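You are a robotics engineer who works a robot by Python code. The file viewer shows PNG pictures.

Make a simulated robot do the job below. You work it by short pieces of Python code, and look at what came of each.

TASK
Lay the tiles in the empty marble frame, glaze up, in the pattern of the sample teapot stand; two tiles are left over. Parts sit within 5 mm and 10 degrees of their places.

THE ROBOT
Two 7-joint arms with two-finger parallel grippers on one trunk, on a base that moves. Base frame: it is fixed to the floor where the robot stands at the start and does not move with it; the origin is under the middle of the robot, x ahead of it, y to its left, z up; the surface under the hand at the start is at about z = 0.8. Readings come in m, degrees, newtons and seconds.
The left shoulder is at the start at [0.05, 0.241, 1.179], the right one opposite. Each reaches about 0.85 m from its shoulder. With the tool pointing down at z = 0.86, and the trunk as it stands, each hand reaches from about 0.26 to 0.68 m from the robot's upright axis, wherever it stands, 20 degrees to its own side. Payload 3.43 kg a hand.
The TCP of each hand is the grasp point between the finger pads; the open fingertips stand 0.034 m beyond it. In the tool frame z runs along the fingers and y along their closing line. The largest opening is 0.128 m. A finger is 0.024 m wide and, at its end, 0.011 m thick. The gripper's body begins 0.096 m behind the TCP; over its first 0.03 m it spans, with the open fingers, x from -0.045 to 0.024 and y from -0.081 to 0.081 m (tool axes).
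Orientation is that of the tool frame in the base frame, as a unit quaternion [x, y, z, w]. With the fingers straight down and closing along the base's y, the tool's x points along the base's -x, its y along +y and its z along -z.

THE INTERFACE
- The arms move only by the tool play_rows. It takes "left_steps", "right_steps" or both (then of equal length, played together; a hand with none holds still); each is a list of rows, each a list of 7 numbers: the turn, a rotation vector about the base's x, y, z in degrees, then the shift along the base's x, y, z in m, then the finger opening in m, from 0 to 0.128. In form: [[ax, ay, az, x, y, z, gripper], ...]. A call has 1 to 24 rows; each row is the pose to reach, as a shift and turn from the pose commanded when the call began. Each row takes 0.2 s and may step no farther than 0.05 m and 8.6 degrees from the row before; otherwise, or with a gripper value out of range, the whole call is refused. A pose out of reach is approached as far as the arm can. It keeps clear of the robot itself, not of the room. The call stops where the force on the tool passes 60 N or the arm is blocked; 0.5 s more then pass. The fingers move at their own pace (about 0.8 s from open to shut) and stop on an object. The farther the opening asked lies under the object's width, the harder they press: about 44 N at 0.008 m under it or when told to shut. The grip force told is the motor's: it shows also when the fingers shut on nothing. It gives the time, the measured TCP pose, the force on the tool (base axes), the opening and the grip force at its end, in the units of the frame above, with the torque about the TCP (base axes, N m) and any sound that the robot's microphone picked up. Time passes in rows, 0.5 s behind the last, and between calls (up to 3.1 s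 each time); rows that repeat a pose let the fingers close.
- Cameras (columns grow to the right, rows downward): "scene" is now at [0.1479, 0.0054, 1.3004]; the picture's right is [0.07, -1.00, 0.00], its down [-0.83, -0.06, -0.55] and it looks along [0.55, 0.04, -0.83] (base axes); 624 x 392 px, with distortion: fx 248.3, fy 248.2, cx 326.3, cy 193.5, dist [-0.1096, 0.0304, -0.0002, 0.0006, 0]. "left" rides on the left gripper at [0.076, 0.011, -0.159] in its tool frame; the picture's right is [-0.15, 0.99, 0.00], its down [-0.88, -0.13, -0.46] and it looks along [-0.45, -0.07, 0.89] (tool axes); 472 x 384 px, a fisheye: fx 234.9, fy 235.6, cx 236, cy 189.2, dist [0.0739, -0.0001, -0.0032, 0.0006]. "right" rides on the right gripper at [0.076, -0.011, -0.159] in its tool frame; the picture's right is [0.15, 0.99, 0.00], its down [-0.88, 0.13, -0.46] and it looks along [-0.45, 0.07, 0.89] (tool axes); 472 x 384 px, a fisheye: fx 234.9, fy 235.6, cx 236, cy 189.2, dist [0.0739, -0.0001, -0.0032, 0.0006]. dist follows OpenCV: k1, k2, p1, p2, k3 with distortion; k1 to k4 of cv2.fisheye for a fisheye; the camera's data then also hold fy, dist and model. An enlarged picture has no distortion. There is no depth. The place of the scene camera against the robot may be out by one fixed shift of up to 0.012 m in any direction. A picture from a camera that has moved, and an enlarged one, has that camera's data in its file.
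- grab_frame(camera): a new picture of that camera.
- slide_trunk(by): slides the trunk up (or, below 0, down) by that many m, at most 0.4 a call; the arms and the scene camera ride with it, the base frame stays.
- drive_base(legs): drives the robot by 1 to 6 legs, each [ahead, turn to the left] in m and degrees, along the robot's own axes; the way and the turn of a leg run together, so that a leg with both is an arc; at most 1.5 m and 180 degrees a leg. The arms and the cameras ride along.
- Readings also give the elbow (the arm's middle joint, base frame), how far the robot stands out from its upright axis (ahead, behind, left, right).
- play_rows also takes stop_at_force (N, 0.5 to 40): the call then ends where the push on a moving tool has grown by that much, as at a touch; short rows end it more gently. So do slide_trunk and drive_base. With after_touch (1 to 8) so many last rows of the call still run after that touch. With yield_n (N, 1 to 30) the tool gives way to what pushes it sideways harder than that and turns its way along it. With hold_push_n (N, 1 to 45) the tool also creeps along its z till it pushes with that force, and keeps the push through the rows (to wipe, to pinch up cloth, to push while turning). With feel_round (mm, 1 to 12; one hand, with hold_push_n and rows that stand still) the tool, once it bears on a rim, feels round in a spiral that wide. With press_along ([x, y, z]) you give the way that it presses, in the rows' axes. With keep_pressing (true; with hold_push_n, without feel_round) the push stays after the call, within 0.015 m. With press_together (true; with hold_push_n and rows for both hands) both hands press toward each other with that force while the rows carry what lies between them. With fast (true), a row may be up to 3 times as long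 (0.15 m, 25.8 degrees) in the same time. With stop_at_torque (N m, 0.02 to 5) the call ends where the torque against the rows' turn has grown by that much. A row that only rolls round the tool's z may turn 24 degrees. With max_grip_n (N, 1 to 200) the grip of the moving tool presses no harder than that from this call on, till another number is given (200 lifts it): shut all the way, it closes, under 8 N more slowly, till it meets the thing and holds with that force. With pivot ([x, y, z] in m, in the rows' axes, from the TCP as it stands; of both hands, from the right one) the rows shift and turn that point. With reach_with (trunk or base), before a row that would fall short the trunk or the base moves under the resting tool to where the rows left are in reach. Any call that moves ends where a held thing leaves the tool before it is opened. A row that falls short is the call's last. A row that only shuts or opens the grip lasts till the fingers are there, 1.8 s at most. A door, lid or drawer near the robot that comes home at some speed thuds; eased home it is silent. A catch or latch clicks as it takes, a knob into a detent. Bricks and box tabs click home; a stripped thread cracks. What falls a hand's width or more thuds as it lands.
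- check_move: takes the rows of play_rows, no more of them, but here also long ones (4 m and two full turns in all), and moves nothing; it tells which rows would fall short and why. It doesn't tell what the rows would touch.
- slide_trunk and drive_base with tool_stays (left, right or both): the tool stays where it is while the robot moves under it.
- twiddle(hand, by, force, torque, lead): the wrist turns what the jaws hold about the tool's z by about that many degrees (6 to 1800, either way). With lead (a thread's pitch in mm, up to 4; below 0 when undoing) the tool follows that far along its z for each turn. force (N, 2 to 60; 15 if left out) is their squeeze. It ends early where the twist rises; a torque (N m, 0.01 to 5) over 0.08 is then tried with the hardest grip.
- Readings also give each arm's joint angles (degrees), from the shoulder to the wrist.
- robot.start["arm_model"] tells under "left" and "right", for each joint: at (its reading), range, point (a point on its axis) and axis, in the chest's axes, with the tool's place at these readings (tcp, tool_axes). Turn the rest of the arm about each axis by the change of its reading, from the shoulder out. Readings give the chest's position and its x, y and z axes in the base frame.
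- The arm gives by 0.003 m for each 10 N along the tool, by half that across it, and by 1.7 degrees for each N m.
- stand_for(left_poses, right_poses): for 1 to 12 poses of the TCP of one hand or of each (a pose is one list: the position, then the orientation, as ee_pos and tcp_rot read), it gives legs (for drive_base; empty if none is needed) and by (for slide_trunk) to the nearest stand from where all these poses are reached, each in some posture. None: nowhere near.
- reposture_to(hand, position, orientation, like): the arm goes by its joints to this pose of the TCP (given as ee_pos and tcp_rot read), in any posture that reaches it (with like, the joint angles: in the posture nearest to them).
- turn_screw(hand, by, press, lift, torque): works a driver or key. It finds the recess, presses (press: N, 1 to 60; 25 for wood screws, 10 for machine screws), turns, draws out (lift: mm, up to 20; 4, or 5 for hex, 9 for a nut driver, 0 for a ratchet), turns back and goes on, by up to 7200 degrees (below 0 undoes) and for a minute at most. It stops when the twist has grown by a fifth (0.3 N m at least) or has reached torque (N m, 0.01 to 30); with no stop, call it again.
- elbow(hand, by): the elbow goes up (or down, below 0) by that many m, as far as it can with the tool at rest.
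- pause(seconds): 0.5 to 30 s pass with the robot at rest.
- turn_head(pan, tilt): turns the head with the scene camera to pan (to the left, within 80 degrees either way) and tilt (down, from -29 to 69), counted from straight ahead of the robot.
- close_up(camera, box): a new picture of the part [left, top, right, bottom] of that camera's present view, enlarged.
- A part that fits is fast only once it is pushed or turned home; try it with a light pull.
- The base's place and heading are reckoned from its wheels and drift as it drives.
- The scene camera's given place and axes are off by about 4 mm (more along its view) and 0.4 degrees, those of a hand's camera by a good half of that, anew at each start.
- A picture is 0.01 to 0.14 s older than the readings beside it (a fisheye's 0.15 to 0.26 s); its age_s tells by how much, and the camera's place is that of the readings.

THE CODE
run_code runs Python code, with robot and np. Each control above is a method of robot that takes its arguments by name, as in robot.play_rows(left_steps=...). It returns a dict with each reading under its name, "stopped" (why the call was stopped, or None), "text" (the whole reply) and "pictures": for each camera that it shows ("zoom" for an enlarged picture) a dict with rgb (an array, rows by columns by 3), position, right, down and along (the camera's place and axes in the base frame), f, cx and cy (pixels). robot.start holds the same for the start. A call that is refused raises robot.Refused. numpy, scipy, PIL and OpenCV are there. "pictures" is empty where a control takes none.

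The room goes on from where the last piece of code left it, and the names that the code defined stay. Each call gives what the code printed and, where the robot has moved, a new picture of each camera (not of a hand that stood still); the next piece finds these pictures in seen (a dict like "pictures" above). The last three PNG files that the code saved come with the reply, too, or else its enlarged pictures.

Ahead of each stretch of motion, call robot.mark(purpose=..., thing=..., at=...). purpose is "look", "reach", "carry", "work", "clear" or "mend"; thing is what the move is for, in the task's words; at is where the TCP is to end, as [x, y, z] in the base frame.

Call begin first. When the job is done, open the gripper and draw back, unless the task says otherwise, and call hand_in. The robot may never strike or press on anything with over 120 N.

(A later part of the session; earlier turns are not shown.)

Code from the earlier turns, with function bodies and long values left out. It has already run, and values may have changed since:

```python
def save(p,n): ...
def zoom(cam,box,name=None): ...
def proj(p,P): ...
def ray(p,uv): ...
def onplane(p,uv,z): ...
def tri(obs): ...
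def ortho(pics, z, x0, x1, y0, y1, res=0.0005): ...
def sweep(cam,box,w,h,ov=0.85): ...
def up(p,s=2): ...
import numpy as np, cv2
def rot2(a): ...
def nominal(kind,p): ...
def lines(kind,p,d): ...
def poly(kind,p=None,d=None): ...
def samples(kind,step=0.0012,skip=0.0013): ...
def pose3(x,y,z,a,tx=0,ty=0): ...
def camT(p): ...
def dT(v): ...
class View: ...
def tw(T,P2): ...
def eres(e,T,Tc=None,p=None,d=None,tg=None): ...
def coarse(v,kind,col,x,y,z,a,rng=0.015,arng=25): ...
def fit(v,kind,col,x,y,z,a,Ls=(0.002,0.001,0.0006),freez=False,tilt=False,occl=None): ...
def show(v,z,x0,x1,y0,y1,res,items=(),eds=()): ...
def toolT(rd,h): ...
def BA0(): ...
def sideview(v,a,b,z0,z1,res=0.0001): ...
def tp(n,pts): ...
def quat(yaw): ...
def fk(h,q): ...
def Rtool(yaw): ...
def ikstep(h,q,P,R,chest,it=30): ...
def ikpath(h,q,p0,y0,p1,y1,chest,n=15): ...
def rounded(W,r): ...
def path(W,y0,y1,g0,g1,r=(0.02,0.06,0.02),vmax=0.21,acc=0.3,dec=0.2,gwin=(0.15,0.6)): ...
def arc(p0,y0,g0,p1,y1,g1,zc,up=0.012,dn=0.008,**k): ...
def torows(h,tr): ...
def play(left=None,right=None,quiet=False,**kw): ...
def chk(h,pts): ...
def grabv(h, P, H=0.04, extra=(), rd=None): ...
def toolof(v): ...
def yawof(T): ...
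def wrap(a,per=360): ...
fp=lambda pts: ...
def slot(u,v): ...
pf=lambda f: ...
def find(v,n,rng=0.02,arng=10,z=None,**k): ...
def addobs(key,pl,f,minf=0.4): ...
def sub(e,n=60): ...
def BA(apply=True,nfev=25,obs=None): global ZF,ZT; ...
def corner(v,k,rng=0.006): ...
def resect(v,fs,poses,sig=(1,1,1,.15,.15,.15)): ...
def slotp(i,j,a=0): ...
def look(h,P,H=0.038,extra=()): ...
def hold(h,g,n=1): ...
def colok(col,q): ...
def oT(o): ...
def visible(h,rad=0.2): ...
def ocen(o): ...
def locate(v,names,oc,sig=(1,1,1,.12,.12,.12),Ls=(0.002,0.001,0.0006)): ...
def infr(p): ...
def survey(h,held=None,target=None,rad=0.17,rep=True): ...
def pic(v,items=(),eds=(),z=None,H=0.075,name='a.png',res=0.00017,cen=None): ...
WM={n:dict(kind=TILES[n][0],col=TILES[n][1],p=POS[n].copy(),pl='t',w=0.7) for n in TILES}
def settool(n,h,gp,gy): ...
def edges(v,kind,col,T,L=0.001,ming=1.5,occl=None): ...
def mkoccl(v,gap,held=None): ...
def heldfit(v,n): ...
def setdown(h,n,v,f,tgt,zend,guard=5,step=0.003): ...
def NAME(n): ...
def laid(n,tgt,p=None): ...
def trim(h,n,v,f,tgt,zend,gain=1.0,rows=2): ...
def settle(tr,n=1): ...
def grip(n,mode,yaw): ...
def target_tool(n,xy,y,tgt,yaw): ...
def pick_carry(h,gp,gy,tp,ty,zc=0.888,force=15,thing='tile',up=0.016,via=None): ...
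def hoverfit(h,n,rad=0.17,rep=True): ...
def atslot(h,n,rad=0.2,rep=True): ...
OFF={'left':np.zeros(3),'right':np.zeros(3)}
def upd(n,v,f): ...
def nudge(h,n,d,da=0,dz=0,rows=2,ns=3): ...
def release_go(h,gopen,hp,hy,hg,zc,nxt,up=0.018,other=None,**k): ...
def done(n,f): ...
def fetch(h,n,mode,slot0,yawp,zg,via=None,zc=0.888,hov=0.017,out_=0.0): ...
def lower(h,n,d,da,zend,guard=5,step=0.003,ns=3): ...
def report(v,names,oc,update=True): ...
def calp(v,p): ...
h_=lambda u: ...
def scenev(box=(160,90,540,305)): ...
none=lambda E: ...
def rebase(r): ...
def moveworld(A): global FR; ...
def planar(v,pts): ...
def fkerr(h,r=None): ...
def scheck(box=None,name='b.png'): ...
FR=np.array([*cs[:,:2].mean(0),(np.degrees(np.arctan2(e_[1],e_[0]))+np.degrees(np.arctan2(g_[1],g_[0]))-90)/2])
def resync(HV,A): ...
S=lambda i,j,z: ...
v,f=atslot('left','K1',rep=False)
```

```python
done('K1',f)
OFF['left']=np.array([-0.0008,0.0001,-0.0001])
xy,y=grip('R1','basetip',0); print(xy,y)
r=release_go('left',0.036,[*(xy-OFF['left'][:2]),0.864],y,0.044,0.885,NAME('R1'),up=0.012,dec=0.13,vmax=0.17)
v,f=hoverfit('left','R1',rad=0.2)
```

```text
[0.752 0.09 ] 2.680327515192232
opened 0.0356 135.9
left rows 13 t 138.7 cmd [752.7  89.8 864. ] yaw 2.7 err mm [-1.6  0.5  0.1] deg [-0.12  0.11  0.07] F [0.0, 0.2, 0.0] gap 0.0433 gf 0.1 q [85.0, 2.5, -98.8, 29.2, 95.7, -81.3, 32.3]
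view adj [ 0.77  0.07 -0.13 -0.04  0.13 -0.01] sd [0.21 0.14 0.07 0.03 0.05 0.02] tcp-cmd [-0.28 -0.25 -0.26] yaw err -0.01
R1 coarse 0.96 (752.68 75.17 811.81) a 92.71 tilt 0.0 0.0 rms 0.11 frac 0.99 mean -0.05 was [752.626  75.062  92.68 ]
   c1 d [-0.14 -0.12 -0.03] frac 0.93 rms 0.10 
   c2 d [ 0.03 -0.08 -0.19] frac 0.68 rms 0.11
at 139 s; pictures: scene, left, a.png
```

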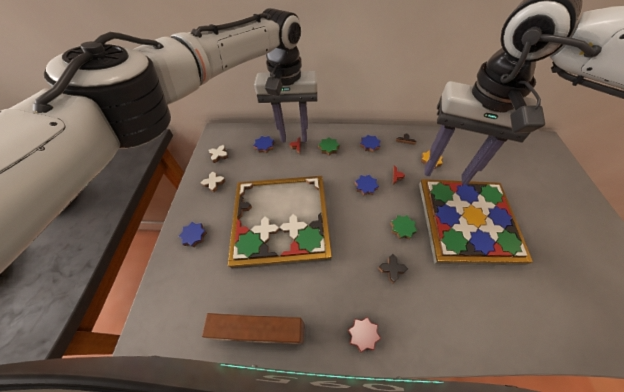

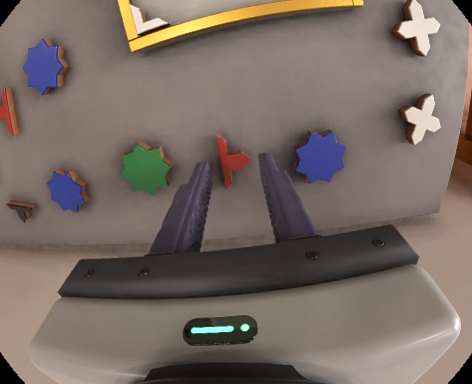

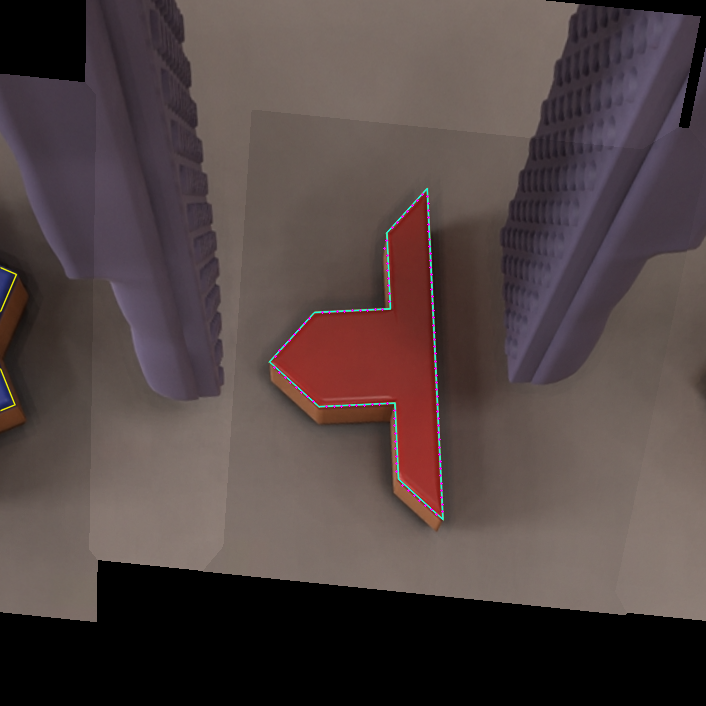

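```python
OFF['left']=np.array([-0.0006,0.0,-0.0001])
v,f=fetch('left','R1','basetip',slotp(0.5,-1.5,90),6,0.8408,out_=0.0003,zc=0.892)
```

```text
grip [0.752 0.09 ] 2.7127279682177345 -> [0.566 0.029] 6.775967432705954
left rows 5 t 141.5 cmd [752.6  90.1 840.9] yaw 2.7 err mm [-0.3  0.9  0.8] deg [-0.22 -0.23  0.15] F [0.1, -1.4, 2.4] gap 0.0275 gf 12.5 q [82.5, 1.7, -98.6, 27.3, 94.6, -79.0, 31.4]
left rows 15 t 144.5 cmd [566.3  29.5 872.1] yaw 6.8 err mm [-0.4  0.2 -1.2] deg [-0.11 -0.01 -0.24] F [-0.5, -0.1, -0.3] gap 0.0275 gf 12.4 q [91.9, 18.9, -104.8, 93.0, 91.2, -75.6, 83.3]
fk [ 1.58  1.9  -0.76]
view adj [ 0.15 -0.26 -0.7   0.01  0.02  0.03] sd [0.14 0.09 0.05 0.02 0.03 0.01] tcp-cmd [ 0.09 -0.39 -0.48] yaw err -0.14
   G3 d [ 0.01  0.33 -0.08] frac 0.91 rms 0.07 off slot [-0.76 -0.76 -0.12] 
   G4 d [ 0.01  0.01 -0.01] frac 0.98 rms 0.10 off slot [-0.49  0.54 -0.14] 
   W3 d [ 0.03 -0.05 -0.03] frac 0.90 rms 0.12 off slot [ 0.12 -0.76 -0.18] 
   W4 d [-0.01 -0.01 -0.05] frac 0.99 rms 0.06 off slot [ 0.43 -0.18 -0.26] 
   R3 d [ 0.07  0.   -0.09] frac 1.00 rms 0.04 off slot [-1.18  0.05 -0.54] 
   R4 d [0.16 0.01 0.04] frac 0.69 rms 0.09 off slot [ 0.45 -0.08 -0.11] 
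   K1 d [ 1.14 -0.09 -0.35] frac 0.65 rms 0.09 off slot [ 1.32  0.39 -0.31] 
   K3 d [-0.29 -0.26  0.1 ] frac 0.79 rms 0.15 off slot [-0.34 -0.23 -0.12] (weak)
   K4 d [-0.16  0.83  0.13] frac 0.70 rms 0.13 off slot [-1.11  0.67  0.1 ] (weak)
   c0 d [-0.1   0.05 -0.11] frac 1.00 rms 0.09 
   c1 d [-0.01  0.22 -0.19] frac 0.61 rms 0.09 
   c2 d [ 0.05 -0.15 -0.12] frac 0.57 rms 0.03 
   c3 d [-0.06 -0.   -0.18] frac 0.69 rms 0.03 
expected [568.05  14.19 842.69] 96.63
held  (567.31 14.14 842.69) a 96.44 tilt 0.0 0.0 rms 0.13 frac 0.76 mean -0.03
freez (567.85 14.07 841.44) a 96.42 tilt 0.0 0.0 rms 0.10 frac 0.75 mean 0.02
tilt  (567.73 14.09 841.69) a 96.39 tilt 0.2 0.5 rms 0.10 frac 0.75 mean 0.01
held minus target (frame axes) [-0.19 -0.54 -0.33] top above laid tops 16.68
at 145 s; pictures: scene, left, a.png
```

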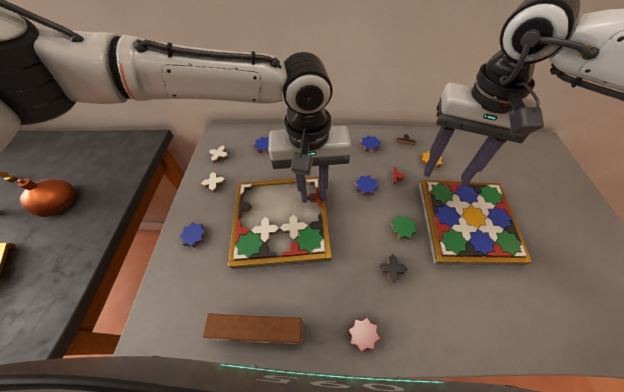

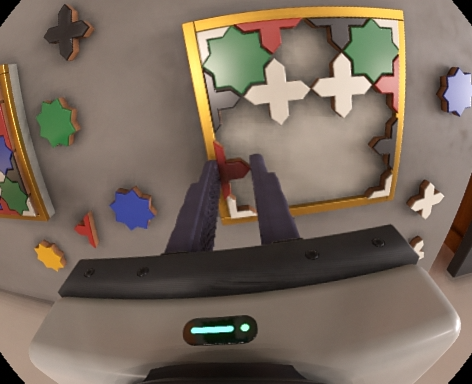

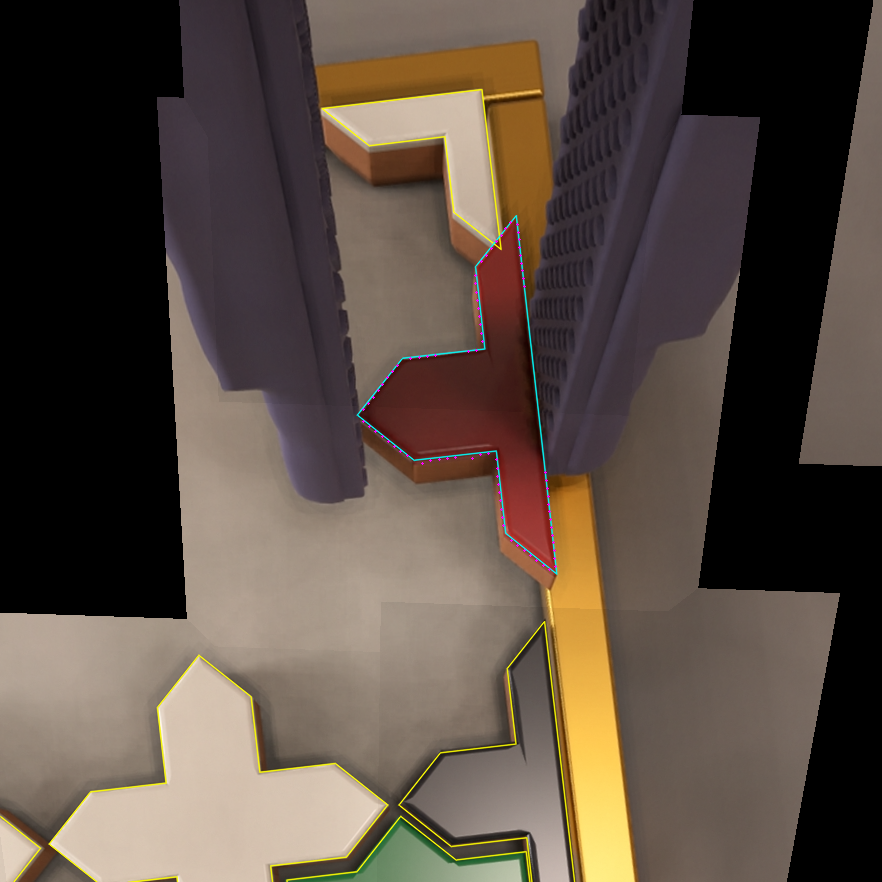

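```python
f2=fit(v,'half','red',f['x'],f['y'],0.8419,f['a'],Ls=(0.001,0.0006),occl=mkoccl(v,0.0275)); print(pf(f2)); upd('R1',v,f2)
r=lower('left','R1',[0.35,0.2],0.25,0.8566)
v,f=atslot('left','R1')
```

```text
(567.67 14.09 841.90) a 96.41 tilt 0.0 0.0 rms 0.10 frac 0.75 mean -0.00
left rows 11 t 146.9 cmd [566.6  29.7 856.6] yaw 7.0 err mm [0.6 0.4 0.2] deg [-0.23 -0.01  0.08] F [0.7, -0.2, 0.3] gap 0.0275 gf 12.4 q [90.2, 18.5, -105.6, 92.2, 89.7, -74.3, 83.7]
fk [ 1.25  1.36 -1.39]
view adj [ 0.25 -0.76 -0.93 -0.01  0.03 -0.03] sd [0.12 0.08 0.05 0.02 0.03 0.01] tcp-cmd [ 0.09 -0.91 -0.73] yaw err 0.10
   G3 d [-0.    0.34 -0.07] frac 0.89 rms 0.04 off slot [-0.77 -0.75 -0.11] 
   G4 d [0.01 0.03 0.03] frac 0.97 rms 0.13 off slot [-0.48  0.56 -0.1 ] 
   W3 d [ 0.05  0.03 -0.02] frac 0.91 rms 0.13 off slot [ 0.15 -0.67 -0.17] 
   W4 d [-0.01  0.02 -0.04] frac 0.99 rms 0.06 off slot [ 0.44 -0.15 -0.25] 
   R3 d [ 0.04 -0.02 -0.07] frac 1.00 rms 0.03 off slot [-1.21  0.03 -0.52] 
   R4 d [ 0.16 -0.02 -0.01] frac 0.69 rms 0.12 off slot [ 0.45 -0.11 -0.16] 
   K1 d [0.02 0.   0.09] frac 0.67 rms 0.09 off slot [ 1.34  0.39 -0.21] 
   K3 d [-0.59 -0.31  0.11] frac 0.66 rms 0.11 off slot [-0.64 -0.24 -0.11] (weak)
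   K4 d [-0.04  0.49  0.09] frac 0.61 rms 0.11 off slot [-1.03  0.32  0.06] (weak)
   c0 d [-0.11  0.03 -0.09] frac 1.00 rms 0.09 
   c1 d [ 0.01  0.13 -0.17] frac 0.69 rms 0.13 
   c2 d [ 0.05 -0.13 -0.13] frac 0.57 rms 0.03 
   c3 d [-0.06 -0.05 -0.11] frac 0.69 rms 0.02 
expected [568.16  13.79 826.14] 96.9
held  (568.15 13.84 826.14) a 97.02 tilt 0.0 0.0 rms 0.12 frac 0.76 mean -0.07
freez (568.97 13.76 824.13) a 97.21 tilt 0.0 0.0 rms 0.09 frac 0.77 mean 0.02
tilt  (568.93 13.73 823.98) a 97.29 tilt 0.9 -0.5 rms 0.08 frac 0.77 mean 0.00
held minus target (frame axes) [ 0.61 -0.94  0.24] top above laid tops 0.12
at 147 s; pictures: scene, left, a.png
```

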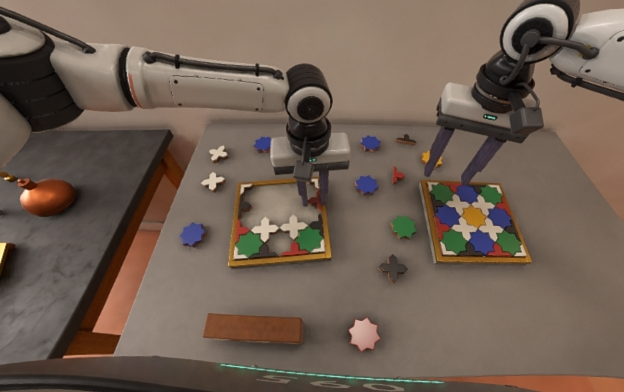

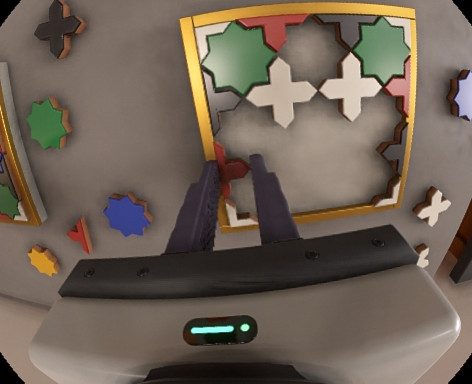

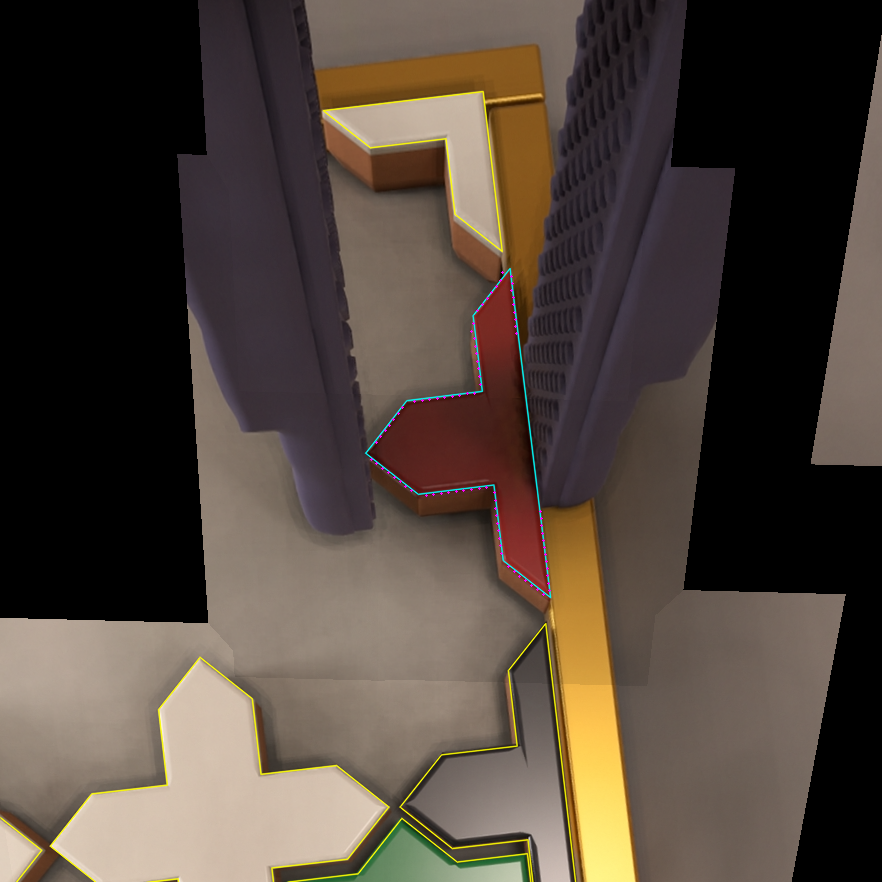

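```python
done('R1',f)
OFF['left']=np.array([-0.0004,-0.0001,-0.0002])
xy,y=grip('W1','cross',20); print(xy,y)
r=release_go('left',0.036,[*(xy-OFF['left'][:2]),0.864],y,0.058,0.885,NAME('W1'),up=0.012,dec=0.13,vmax=0.19)
v,f=hoverfit('left','W1',rad=0.2)
vs=scheck()
```

```text
[0.719 0.293] 27.795621774437535
opened 0.0356 147.7
left rows 15 t 150.8 cmd [719.8 293.  864. ] yaw 27.8 err mm [0.2 1.6 0.5] deg [-0.28  0.17 -0.25] F [0.0, 0.8, 0.2] gap 0.0577 gf 0.1 q [89.6, 36.7, -105.1, 59.1, 98.1, -76.6, 51.9]
view adj [ 0.15 -0.34  1.23 -0.02  0.03 -0.06] sd [0.35 0.35 0.15 0.09 0.08 0.04] tcp-cmd [-0.09 -0.28  1.69] yaw err -0.15
W1 coarse 1.00 (719.43 292.86 811.81) a -17.18 tilt 0.0 0.0 rms 0.09 frac 1.00 mean 0.00 was [719.396 292.897 -17.204]
   c2 d [ 0.21  0.02 -0.6 ] frac 0.58 rms 0.13 
scene adj [-1.21  0.08 -0.88 -0.01 -0.14 -0.02]
   G3 d [-0.15  0.31 -0.08] frac 0.96 rms 0.05 off slot [-0.92 -0.75 -0.12] 
   G4 d [-0.05 -0.03  0.1 ] frac 0.94 rms 0.11 off slot [-0.55  0.51 -0.03] 
   W3 d [-0.15 -0.06 -0.01] frac 0.75 rms 0.09 off slot [-0.06 -0.74 -0.16] 
   W4 d [-0.17 -0.05 -0.17] frac 0.78 rms 0.10 off slot [ 0.27 -0.19 -0.38] 
   R1 d [-0.69 -0.13 -0.1 ] frac 0.87 rms 0.08 off slot [-0.09 -1.28  0.14] 
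   R3 d [ 0.13 -0.11 -0.13] frac 1.00 rms 0.14 off slot [-1.13 -0.07 -0.58] 
   R4 d [0.46 0.09 0.11] frac 0.77 rms 0.13 off slot [ 0.76 -0.04 -0.04] 
   K1 d [-0.48 -0.1   0.15] frac 0.77 rms 0.08 off slot [ 0.85  0.34 -0.06] 
   K3 d [ 1.2  -1.06 -0.24] frac 0.75 rms 0.14 off slot [ 1.05 -1.2  -0.46] (weak)
   K4 d [ 0.43 -0.24  0.25] frac 0.83 rms 0.09 off slot [-0.65 -0.46  0.22]
at 151 s; pictures: scene, left, a.png, b.png
```

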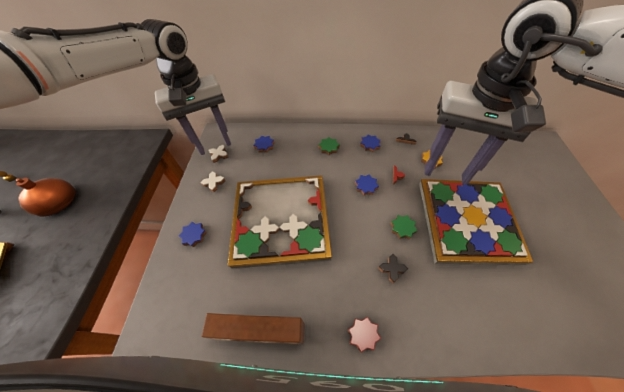

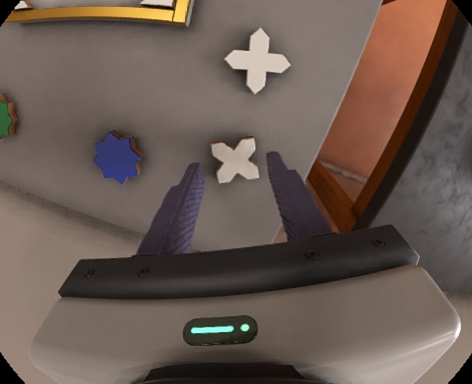

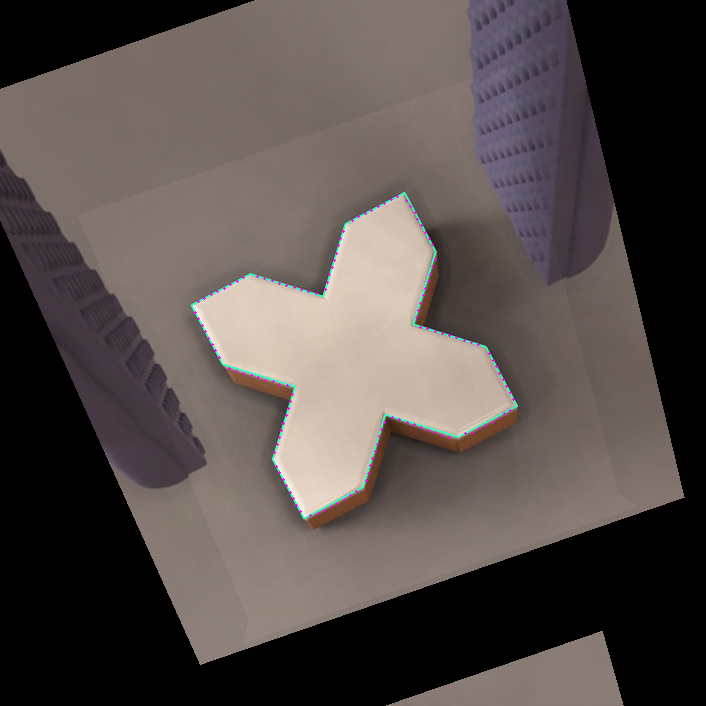

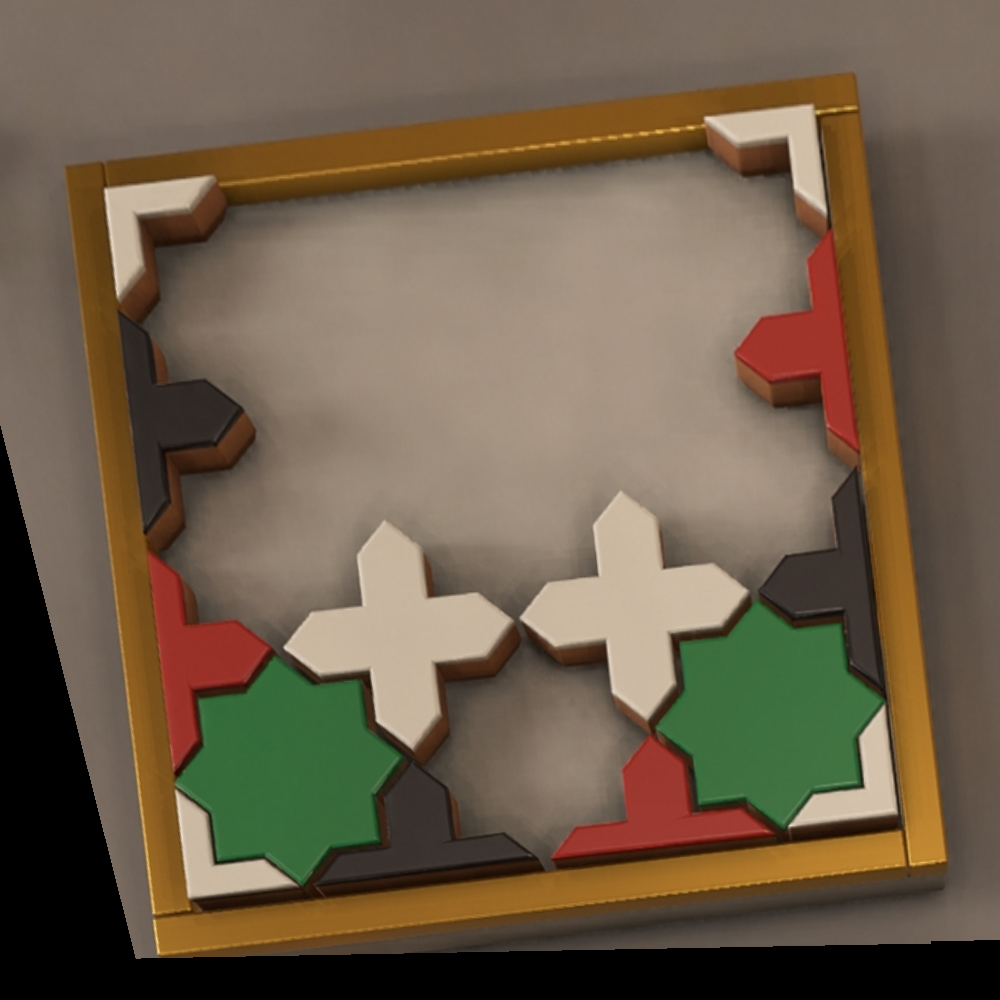

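```python
v,f=fetch('left','W1','cross',slotp(0.5,-0.5,0),52,0.8365,zc=0.885)
```

```text
grip [0.719 0.293] 27.81625384075663 -> [0.56  0.075] 51.77596743270594
left rows 5 t 153.6 cmd [719.8 293.  836.7] yaw 27.8 err mm [-1.2  1.8  0.7] deg [-0.28  0.17 -0.27] F [-0.4, 0.1, -0.4] gap 0.0406 gf 12.0 q [86.5, 36.0, -104.9, 57.7, 97.1, -74.0, 51.6]
left rows 17 t 157.1 cmd [560.7  74.7 867.9] yaw 51.8 err mm [-1.  -0.9  1.2] deg [-0.31 -0.15 -0.23] F [-0.2, 0.7, 0.3] gap 0.0406 gf 12.5 q [93.6, 27.1, -106.7, 100.2, 90.4, -74.2, 127.0]
fk [0.73 1.97 1.58]
view adj [-0.26 -0.24  0.29  0.09  0.15 -0.11] sd [0.13 0.14 0.08 0.04 0.03 0.01] tcp-cmd [-0.63 -0.15  0.6 ] yaw err -0.18
   G3 d [-0.02  0.32 -0.09] frac 0.91 rms 0.05 off slot [-0.79 -0.76 -0.13] 
   G4 d [ 0.03  0.04 -0.04] frac 0.96 rms 0.13 off slot [-0.47  0.57 -0.17] 
   W3 d [ 0.03 -0.07 -0.04] frac 0.88 rms 0.12 off slot [ 0.12 -0.77 -0.19] 
   W4 d [-0.05 -0.04 -0.09] frac 0.99 rms 0.06 off slot [ 0.39 -0.2  -0.3 ] 
   R1 d [-0.41 -0.1   0.11] frac 0.92 rms 0.12 off slot [ 0.19 -1.28  0.35] 
   R3 d [ 0.04  0.01 -0.12] frac 1.00 rms 0.06 off slot [-1.21  0.06 -0.57] 
   R4 d [ 0.2   0.01 -0.  ] frac 0.69 rms 0.12 off slot [ 0.49 -0.08 -0.15] 
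   K3 d [-0.54 -0.79  0.24] frac 0.73 rms 0.11 off slot [-0.65 -0.73  0.02] (weak)
   K4 d [0.34 0.51 0.  ] frac 0.66 rms 0.11 off slot [-0.65  0.3  -0.03] (weak)
   c0 d [-0.11 -0.02 -0.22] frac 1.00 rms 0.08 
   c1 d [0.02 0.02 0.  ] frac 0.81 rms 0.14 
   c3 d [ 0.   -0.06 -0.  ] frac 0.68 rms 0.07 
expected [560.17  74.39 843.81] 6.59
held  (560.70 74.94 843.81) a 6.59 tilt 0.0 0.0 rms 0.14 frac 0.74 mean 0.05
freez (560.35 74.66 844.73) a 6.61 tilt 0.0 0.0 rms 0.08 frac 0.68 mean 0.02
tilt  (561.13 75.16 842.51) a 7.17 tilt 2.1 -0.2 rms 0.13 frac 0.84 mean -0.01
held minus target (frame axes) [ 0.43  0.32 -0.18] top above laid tops 17.80
at 157 s; pictures: scene, left, a.png
```

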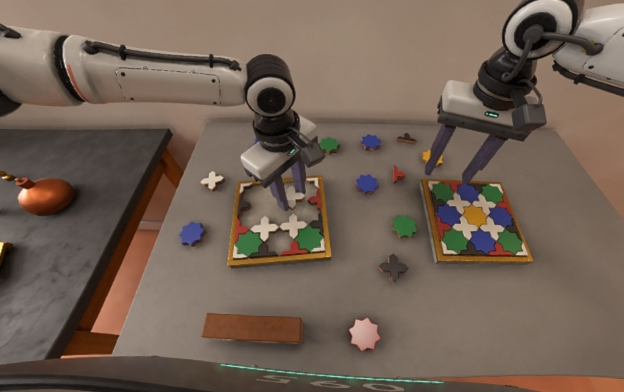

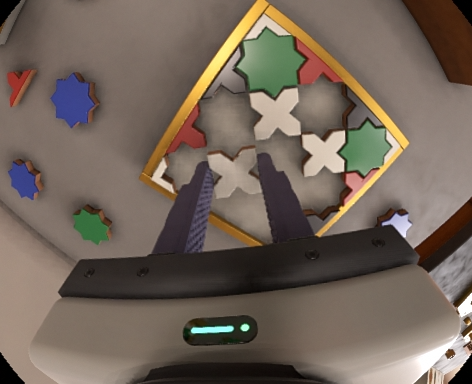

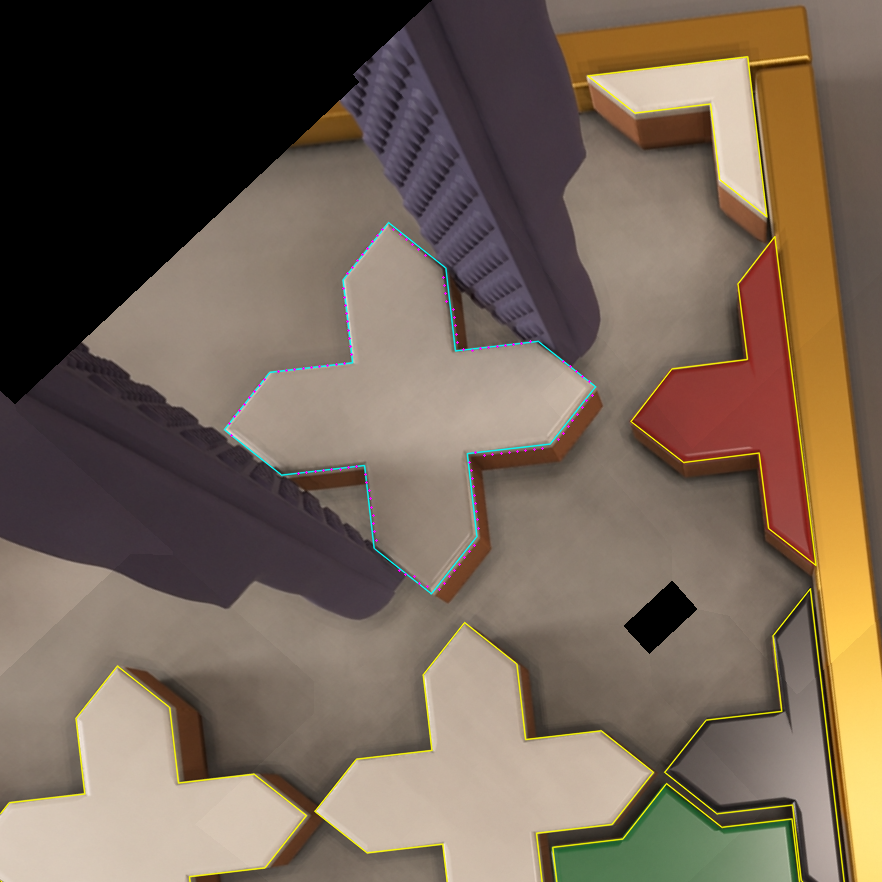

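```python
upd('W1',v,f)
r=lower('left','W1',[-0.4,-0.2],0.1,0.8513)
v,f=atslot('left','W1',rep=False)
```

```text
left rows 12 t 159.7 cmd [560.3  74.5 851.3] yaw 51.9 err mm [-0.3  0.8  1.1] deg [-0.31 -0.15 -0.33] F [0.2, -0.4, -0.9] gap 0.0406 gf 12.1 q [92.2, 26.5, -108.5, 99.3, 89.0, -72.0, 127.2]
fk [1.15 2.6  1.13]
view adj [ 0.22  0.08  0.6  -0.01  0.04  0.02] sd [0.12 0.13 0.07 0.04 0.03 0.01] tcp-cmd [-0.28 -0.06  0.9 ] yaw err -0.28
expected [560.66  74.82 827.51] 6.6
held  (560.68 74.82 827.51) a 6.64 tilt 0.0 0.0 rms 0.13 frac 0.82 mean 0.05
freez (560.37 74.54 828.33) a 6.62 tilt 0.0 0.0 rms 0.10 frac 0.81 mean 0.01
tilt  (560.48 74.65 827.94) a 6.57 tilt 0.2 -0.3 rms 0.09 frac 0.81 mean 0.02
held minus target (frame axes) [ 0.38  0.2  -0.14] top above laid tops 1.49
at 160 s; pictures: scene, left, a.png
```

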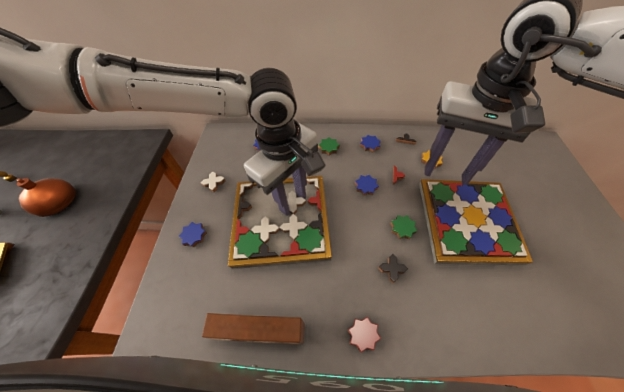

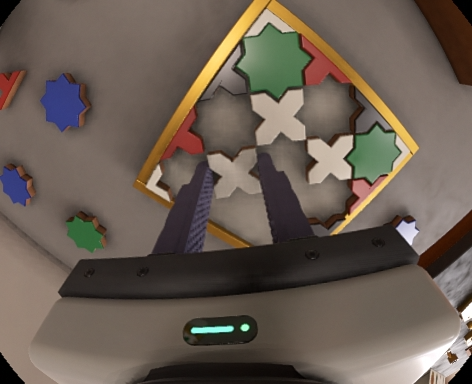

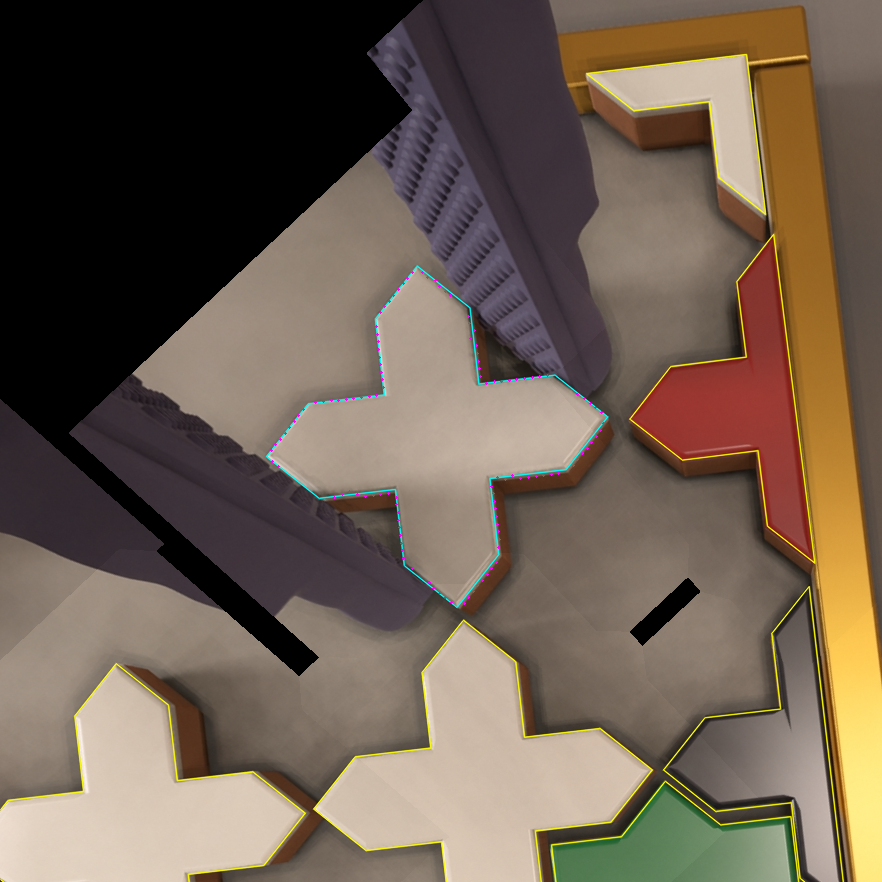

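```python
done('W1',f)
OFF['left']=np.array([-0.0004,-0.0001,0.0003])
xy,y=grip('W2','cross',55); print(xy,y)
r=release_go('left',0.05,[*(xy-OFF['left'][:2]),0.864],y,0.058,0.885,NAME('W2'),up=0.018,dec=0.13,vmax=0.19)
v,f=hoverfit('left','W2',rad=0.22)
v,f=fetch('left','W2','cross',slotp(0.5,0.5,0),52,0.8365,zc=0.885) if (f and f['frac']>0.6) else (v,f)
```

```text
[0.626 0.281] 59.737717527697065
opened 0.0495 160.5
left rows 13 t 163.2 cmd [626.4 281.  864. ] yaw 59.7 err mm [-1.4  2.2  1. ] deg [-0.06  0.1   0.11] F [-1.0, 0.0, -0.3] gap 0.0578 gf 0.0 q [94.1, 51.2, -108.7, 90.8, 92.5, -74.4, 101.6]
view adj [-0.38  0.1   2.52 -0.01  0.1  -0.03] sd [0.2  0.32 0.12 0.09 0.05 0.03] tcp-cmd [-0.35  0.61  2.71] yaw err 0.17
W2 coarse 1.00 (626.09 280.92 811.81) a 14.83 tilt 0.0 0.0 rms 0.10 frac 1.00 mean -0.02 was [626.046 280.941  14.738]
   K1 d [-0.08  0.08  0.08] frac 0.83 rms 0.09 off slot [ 1.27  0.48 -0.13] 
   c2 d [-0.04 -0.04 -0.04] frac 1.00 rms 0.09 
grip [0.626 0.281] 59.83163707894357 -> [0.553 0.134] 51.77596743270594
left rows 5 t 166.0 cmd [626.5 281.  836.2] yaw 59.8 err mm [-1.7  0.8  1.6] deg [-0.06  0.1   0.01] F [0.2, 0.9, 0.1] gap 0.0408 gf 12.4 q [90.8, 50.2, -109.9, 89.5, 90.8, -70.7, 101.8]
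left rows 14 t 168.9 cmd [553.6 134.3 867.4] yaw 51.8 err mm [ 0.4  0.9 -0.8] deg [-0.   -0.26  0.28] F [-0.3, 0.8, -0.1] gap 0.0408 gf 12.0 q [95.0, 37.5, -109.1, 106.8, 89.0, -73.4, 123.7]
fk [ 0.26  3.04 -1.36]
view adj [-0.63  0.4  -0.98 -0.06  0.02 -0.09] sd [0.16 0.1  0.06 0.03 0.04 0.01] tcp-cmd [-0.57  0.75 -1.18] yaw err 0.21
   G3 d [-0.05  0.32 -0.07] frac 0.73 rms 0.04 off slot [-0.82 -0.76 -0.11] 
   G4 d [-0.01 -0.05 -0.06] frac 1.00 rms 0.05 off slot [-0.51  0.49 -0.19] 
   W1 d [ 0.01 -0.49  0.47] frac 1.00 rms 0.10 off slot [ 0.34 -0.29  0.33] 
   W3 d [-0.   -0.   -0.01] frac 0.99 rms 0.07 off slot [ 0.1  -0.7  -0.16] 
   W4 d [-0.07  0.01 -0.05] frac 1.00 rms 0.06 off slot [ 0.38 -0.15 -0.26] 
   R1 d [ 0.11  0.12 -0.22] frac 1.00 rms 0.11 off slot [ 0.31 -1.18  0.13] 
   R3 d [ 0.01 -0.06 -0.15] frac 0.87 rms 0.07 off slot [-1.25 -0.01 -0.61] 
   R4 d [0.11 0.01 0.16] frac 0.94 rms 0.15 off slot [ 0.41 -0.08  0.02] 
   K3 d [ 0.39 -0.12  0.12] frac 0.86 rms 0.09 off slot [ 0.36 -0.17 -0.1 ] 
   K4 d [ 0.48 -0.11 -0.2 ] frac 0.95 rms 0.14 off slot [-0.58 -0.34 -0.23] (weak)
   c1 d [ 0.   -0.01  0.01] frac 0.64 rms 0.06 
   c2 d [ 0.04 -0.09 -0.1 ] frac 0.62 rms 0.09 
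   c3 d [-0.06 -0.01 -0.09] frac 0.77 rms 0.12 
expected [553.18 135.01 841.54] 6.99
held  (553.34 135.14 841.54) a 6.82 tilt 0.0 0.0 rms 0.14 frac 0.82 mean 0.06
freez (552.95 134.81 842.55) a 6.88 tilt 0.0 0.0 rms 0.09 frac 0.78 mean 0.02
tilt  (553.28 135.04 841.61) a 6.88 tilt 0.6 -0.6 rms 0.10 frac 0.80 mean 0.02
held minus target (frame axes) [0.22 0.97 0.04] top above laid tops 15.52
at 169 s; pictures: scene, left, a.png
```

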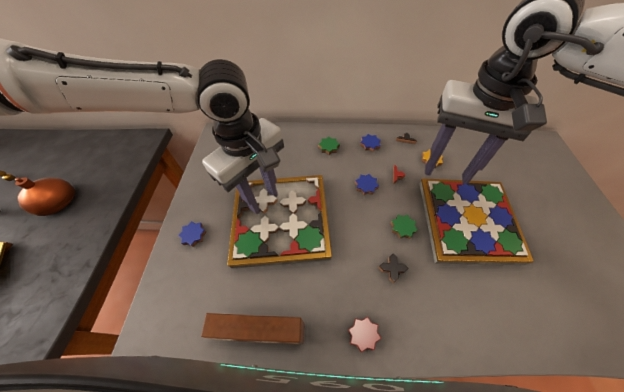

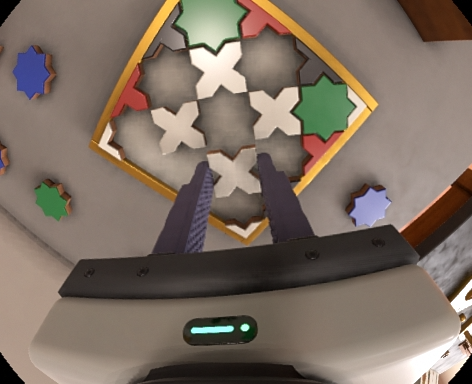

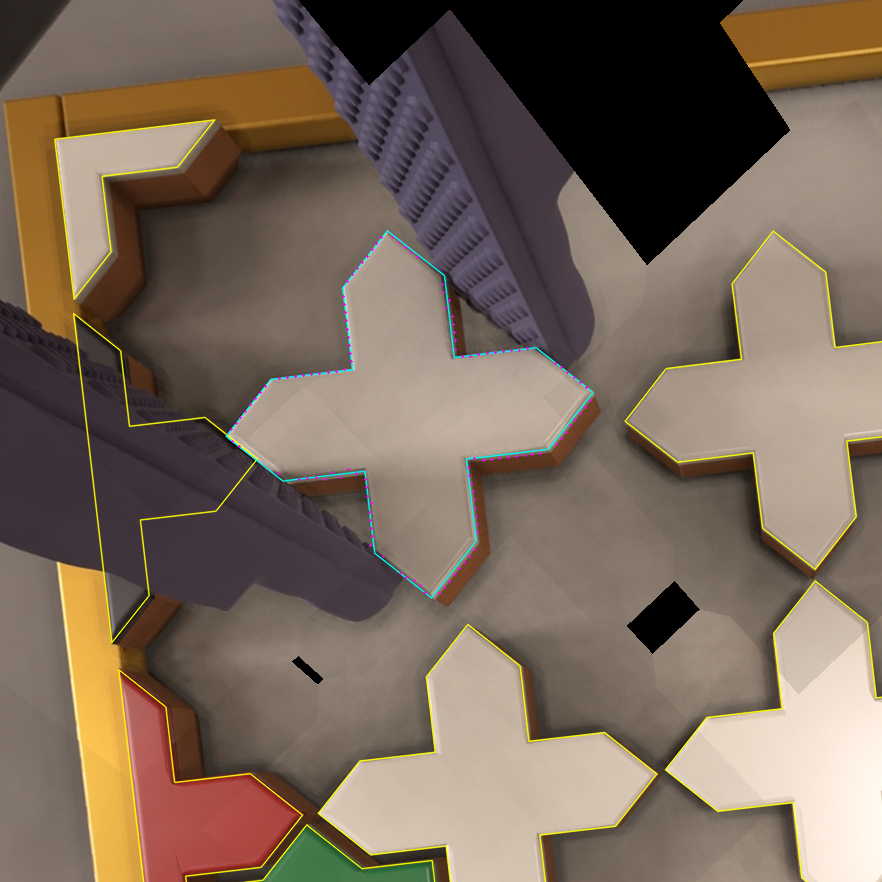

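```python
upd('W2',v,f)
r=lower('left','W2',[0.0,-0.35],0.0,0.8514)
v,f=atslot('left','W2',rep=False)
```

```text
left rows 12 t 171.5 cmd [553.6 133.9 851.4] yaw 51.8 err mm [-0.3  0.8 -1.4] deg [-0.   -0.26  0.28] F [-0.4, 0.8, -0.2] gap 0.0408 gf 12.4 q [93.2, 37.0, -109.7, 106.0, 87.3, -72.2, 124.0]
fk [ 0.4   3.13 -0.52]
view adj [-0.56  0.15 -0.63 -0.    0.07 -0.03] sd [0.16 0.1  0.06 0.03 0.04 0.01] tcp-cmd [-0.92  0.32 -0.53] yaw err 0.21
expected [552.98 134.35 826.18] 6.81
held  (553.06 134.39 826.18) a 6.96 tilt 0.0 0.0 rms 0.15 frac 0.79 mean 0.04
freez (552.60 133.96 827.35) a 6.88 tilt 0.0 0.0 rms 0.09 frac 0.79 mean 0.01
tilt  (552.71 134.05 826.97) a 6.79 tilt 0.1 -0.5 rms 0.09 frac 0.80 mean 0.01
held minus target (frame axes) [-0.15  0.25  0.18] top above laid tops 0.16
at 172 s; pictures: scene, left, a.png
```

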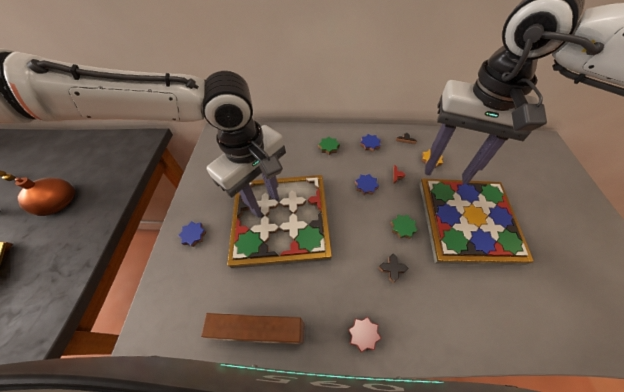

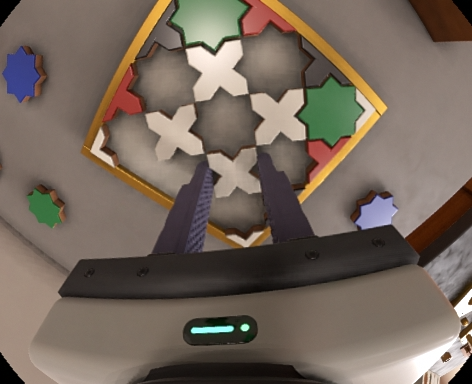

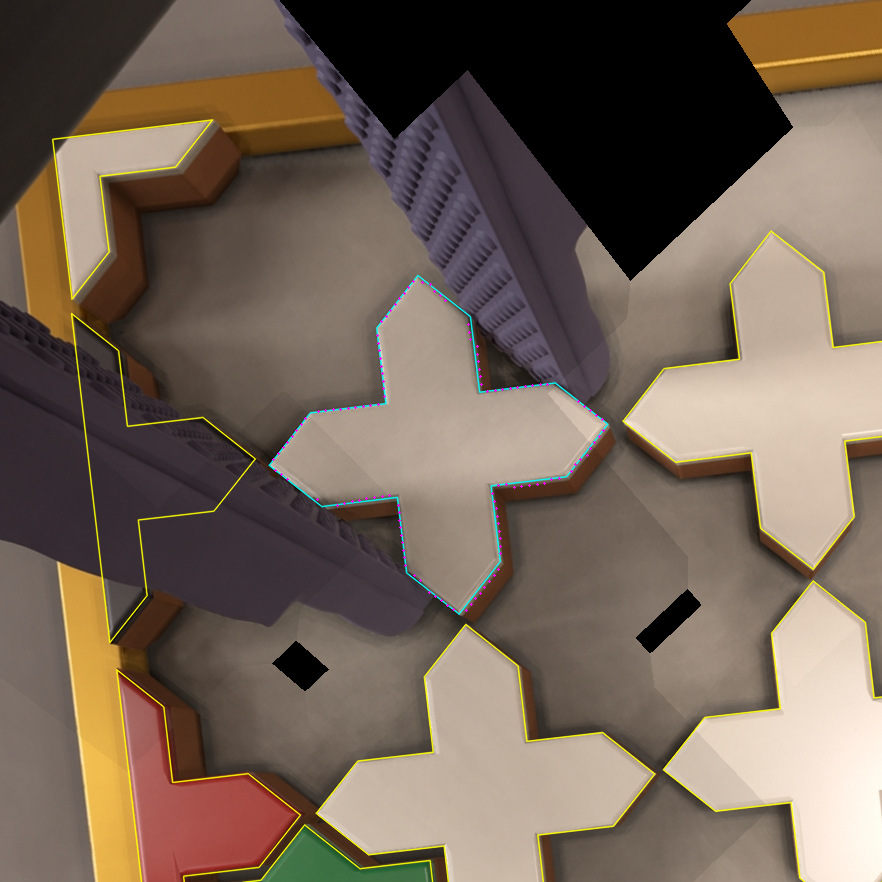

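```python
from scipy.optimize import minimize
def holefit(i,j):
    s=slotp(i,j); nb=[o for n,o in WM.items() if o['pl']=='f' and o['kind']!='star' and np.linalg.norm(o['p'][:2]-s[:2])<0.05]
    Ps=[(tw(oT(o),poly(o['kind']))[:,:2]*1e3).astype(np.float32) for o in nb]; P,N,I=samples('star',step=0.005,skip=0.001)
    def clr(q):
        Q=(s[:2]*1e3+rot2(FR[2])@q[:2])+P@rot2(s[2]+q[2]).T*1e3
        return np.array([min(-cv2.pointPolygonTest(H,(float(a),float(b)),True) for H in Ps) for a,b in Q])
    r=minimize(lambda q: np.log(np.exp(-4*clr(q)).sum()),np.zeros(3),method='Nelder-Mead',options=dict(xatol=0.01,fatol=1e-3,initial_simplex=np.vstack([np.zeros(3),np.eye(3)*0.4])))
    print('hole',i,j,'best offset',r.x.round(2),'min clearance %.2f'%clr(r.x).min(),len(nb)); return np.array([*(s[:2]+rot2(FR[2])@r.x[:2]*1e-3),s[2]+r.x[2]])
done('W2',f)
OFF['left']=np.array([-0.0005,0.0001,0.0002])
xy,y=grip('B4','star',40); print(xy,y)
r=release_go('left',0.05,[*(xy-OFF['left'][:2]),0.864],y,0.068,0.885,NAME('B4'),up=0.018,dec=0.13,vmax=0.19)
v,f=hoverfit('left','B4',rad=0.25)
for ij in ((-1,0),(0,1),(0,0),(0,-1)): holefit(*ij)
```

```text
[0.484 0.288] 38.09665576323724
opened 0.0497 172.1
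left rows 12 t 174.6 cmd [484.4 288.1 864. ] yaw 38.1 err mm [-2.1 -0.5 -0.3] deg [-0.04  0.11  0.08] F [0.1, 0.7, -0.3] gap 0.0677 gf 0.1 q [96.3, 70.3, -113.4, 124.7, 81.7, -74.4, 96.1]
view adj [-0.93 -1.1   0.3  -0.05 -0.05  0.01] sd [0.17 0.12 0.16 0.03 0.04 0.02] tcp-cmd [-1.19 -1.92 -0.13] yaw err 0.14
B4 coarse 0.99 (483.92 288.19 811.81) a 15.64 tilt 0.0 0.0 rms 0.05 frac 1.00 mean -0.00 was [483.872 288.162  15.597]
   G4 d [-0.02 -0.03  0.02] frac 0.92 rms 0.15 off slot [-0.53  0.51 -0.11] 
   W1 d [ 0.03 -0.02 -0.05] frac 0.62 rms 0.05 off slot [ 0.37 -0.31  0.28] 
   W2 d [-0.   -0.03 -0.  ] frac 0.62 rms 0.04 off slot [-0.16  0.23  0.18] 
   W3 d [ 0.01 -0.02 -0.06] frac 0.75 rms 0.09 off slot [ 0.11 -0.72 -0.21] 
   W4 d [ 0.01  0.07 -0.06] frac 0.73 rms 0.11 off slot [ 0.46 -0.1  -0.27] 
   R4 d [0.02 0.04 0.24] frac 0.96 rms 0.13 off slot [ 0.32 -0.03  0.09] 
   K1 d [-0.26  0.2  -0.07] frac 0.90 rms 0.08 off slot [ 1.04  0.7  -0.2 ] 
   K3 d [-0.16 -0.03 -0.09] frac 0.68 rms 0.10 off slot [ 0.19 -0.18 -0.19] 
   K4 d [-0.34 -1.21  0.07] frac 0.70 rms 0.12 off slot [-1.53 -1.34  0.03] (weak)
   c2 d [-0.01  0.26 -0.18] frac 0.81 rms 0.13 
   c3 d [ 0.    0.11 -0.05] frac 1.00 rms 0.11 
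hole -1 0 best offset [-0.61 -0.25 -0.41] min clearance 1.18 4
hole 0 1 best offset [ 0.05  0.12 -0.01] min clearance 1.17 4
hole 0 0 best offset [ 0.31 -0.26  0.3 ] min clearance 1.10 4
hole 0 -1 best offset [ 0.37 -0.35 -0.25] min clearance 1.29 4
at 175 s; pictures: scene, left, a.png
```

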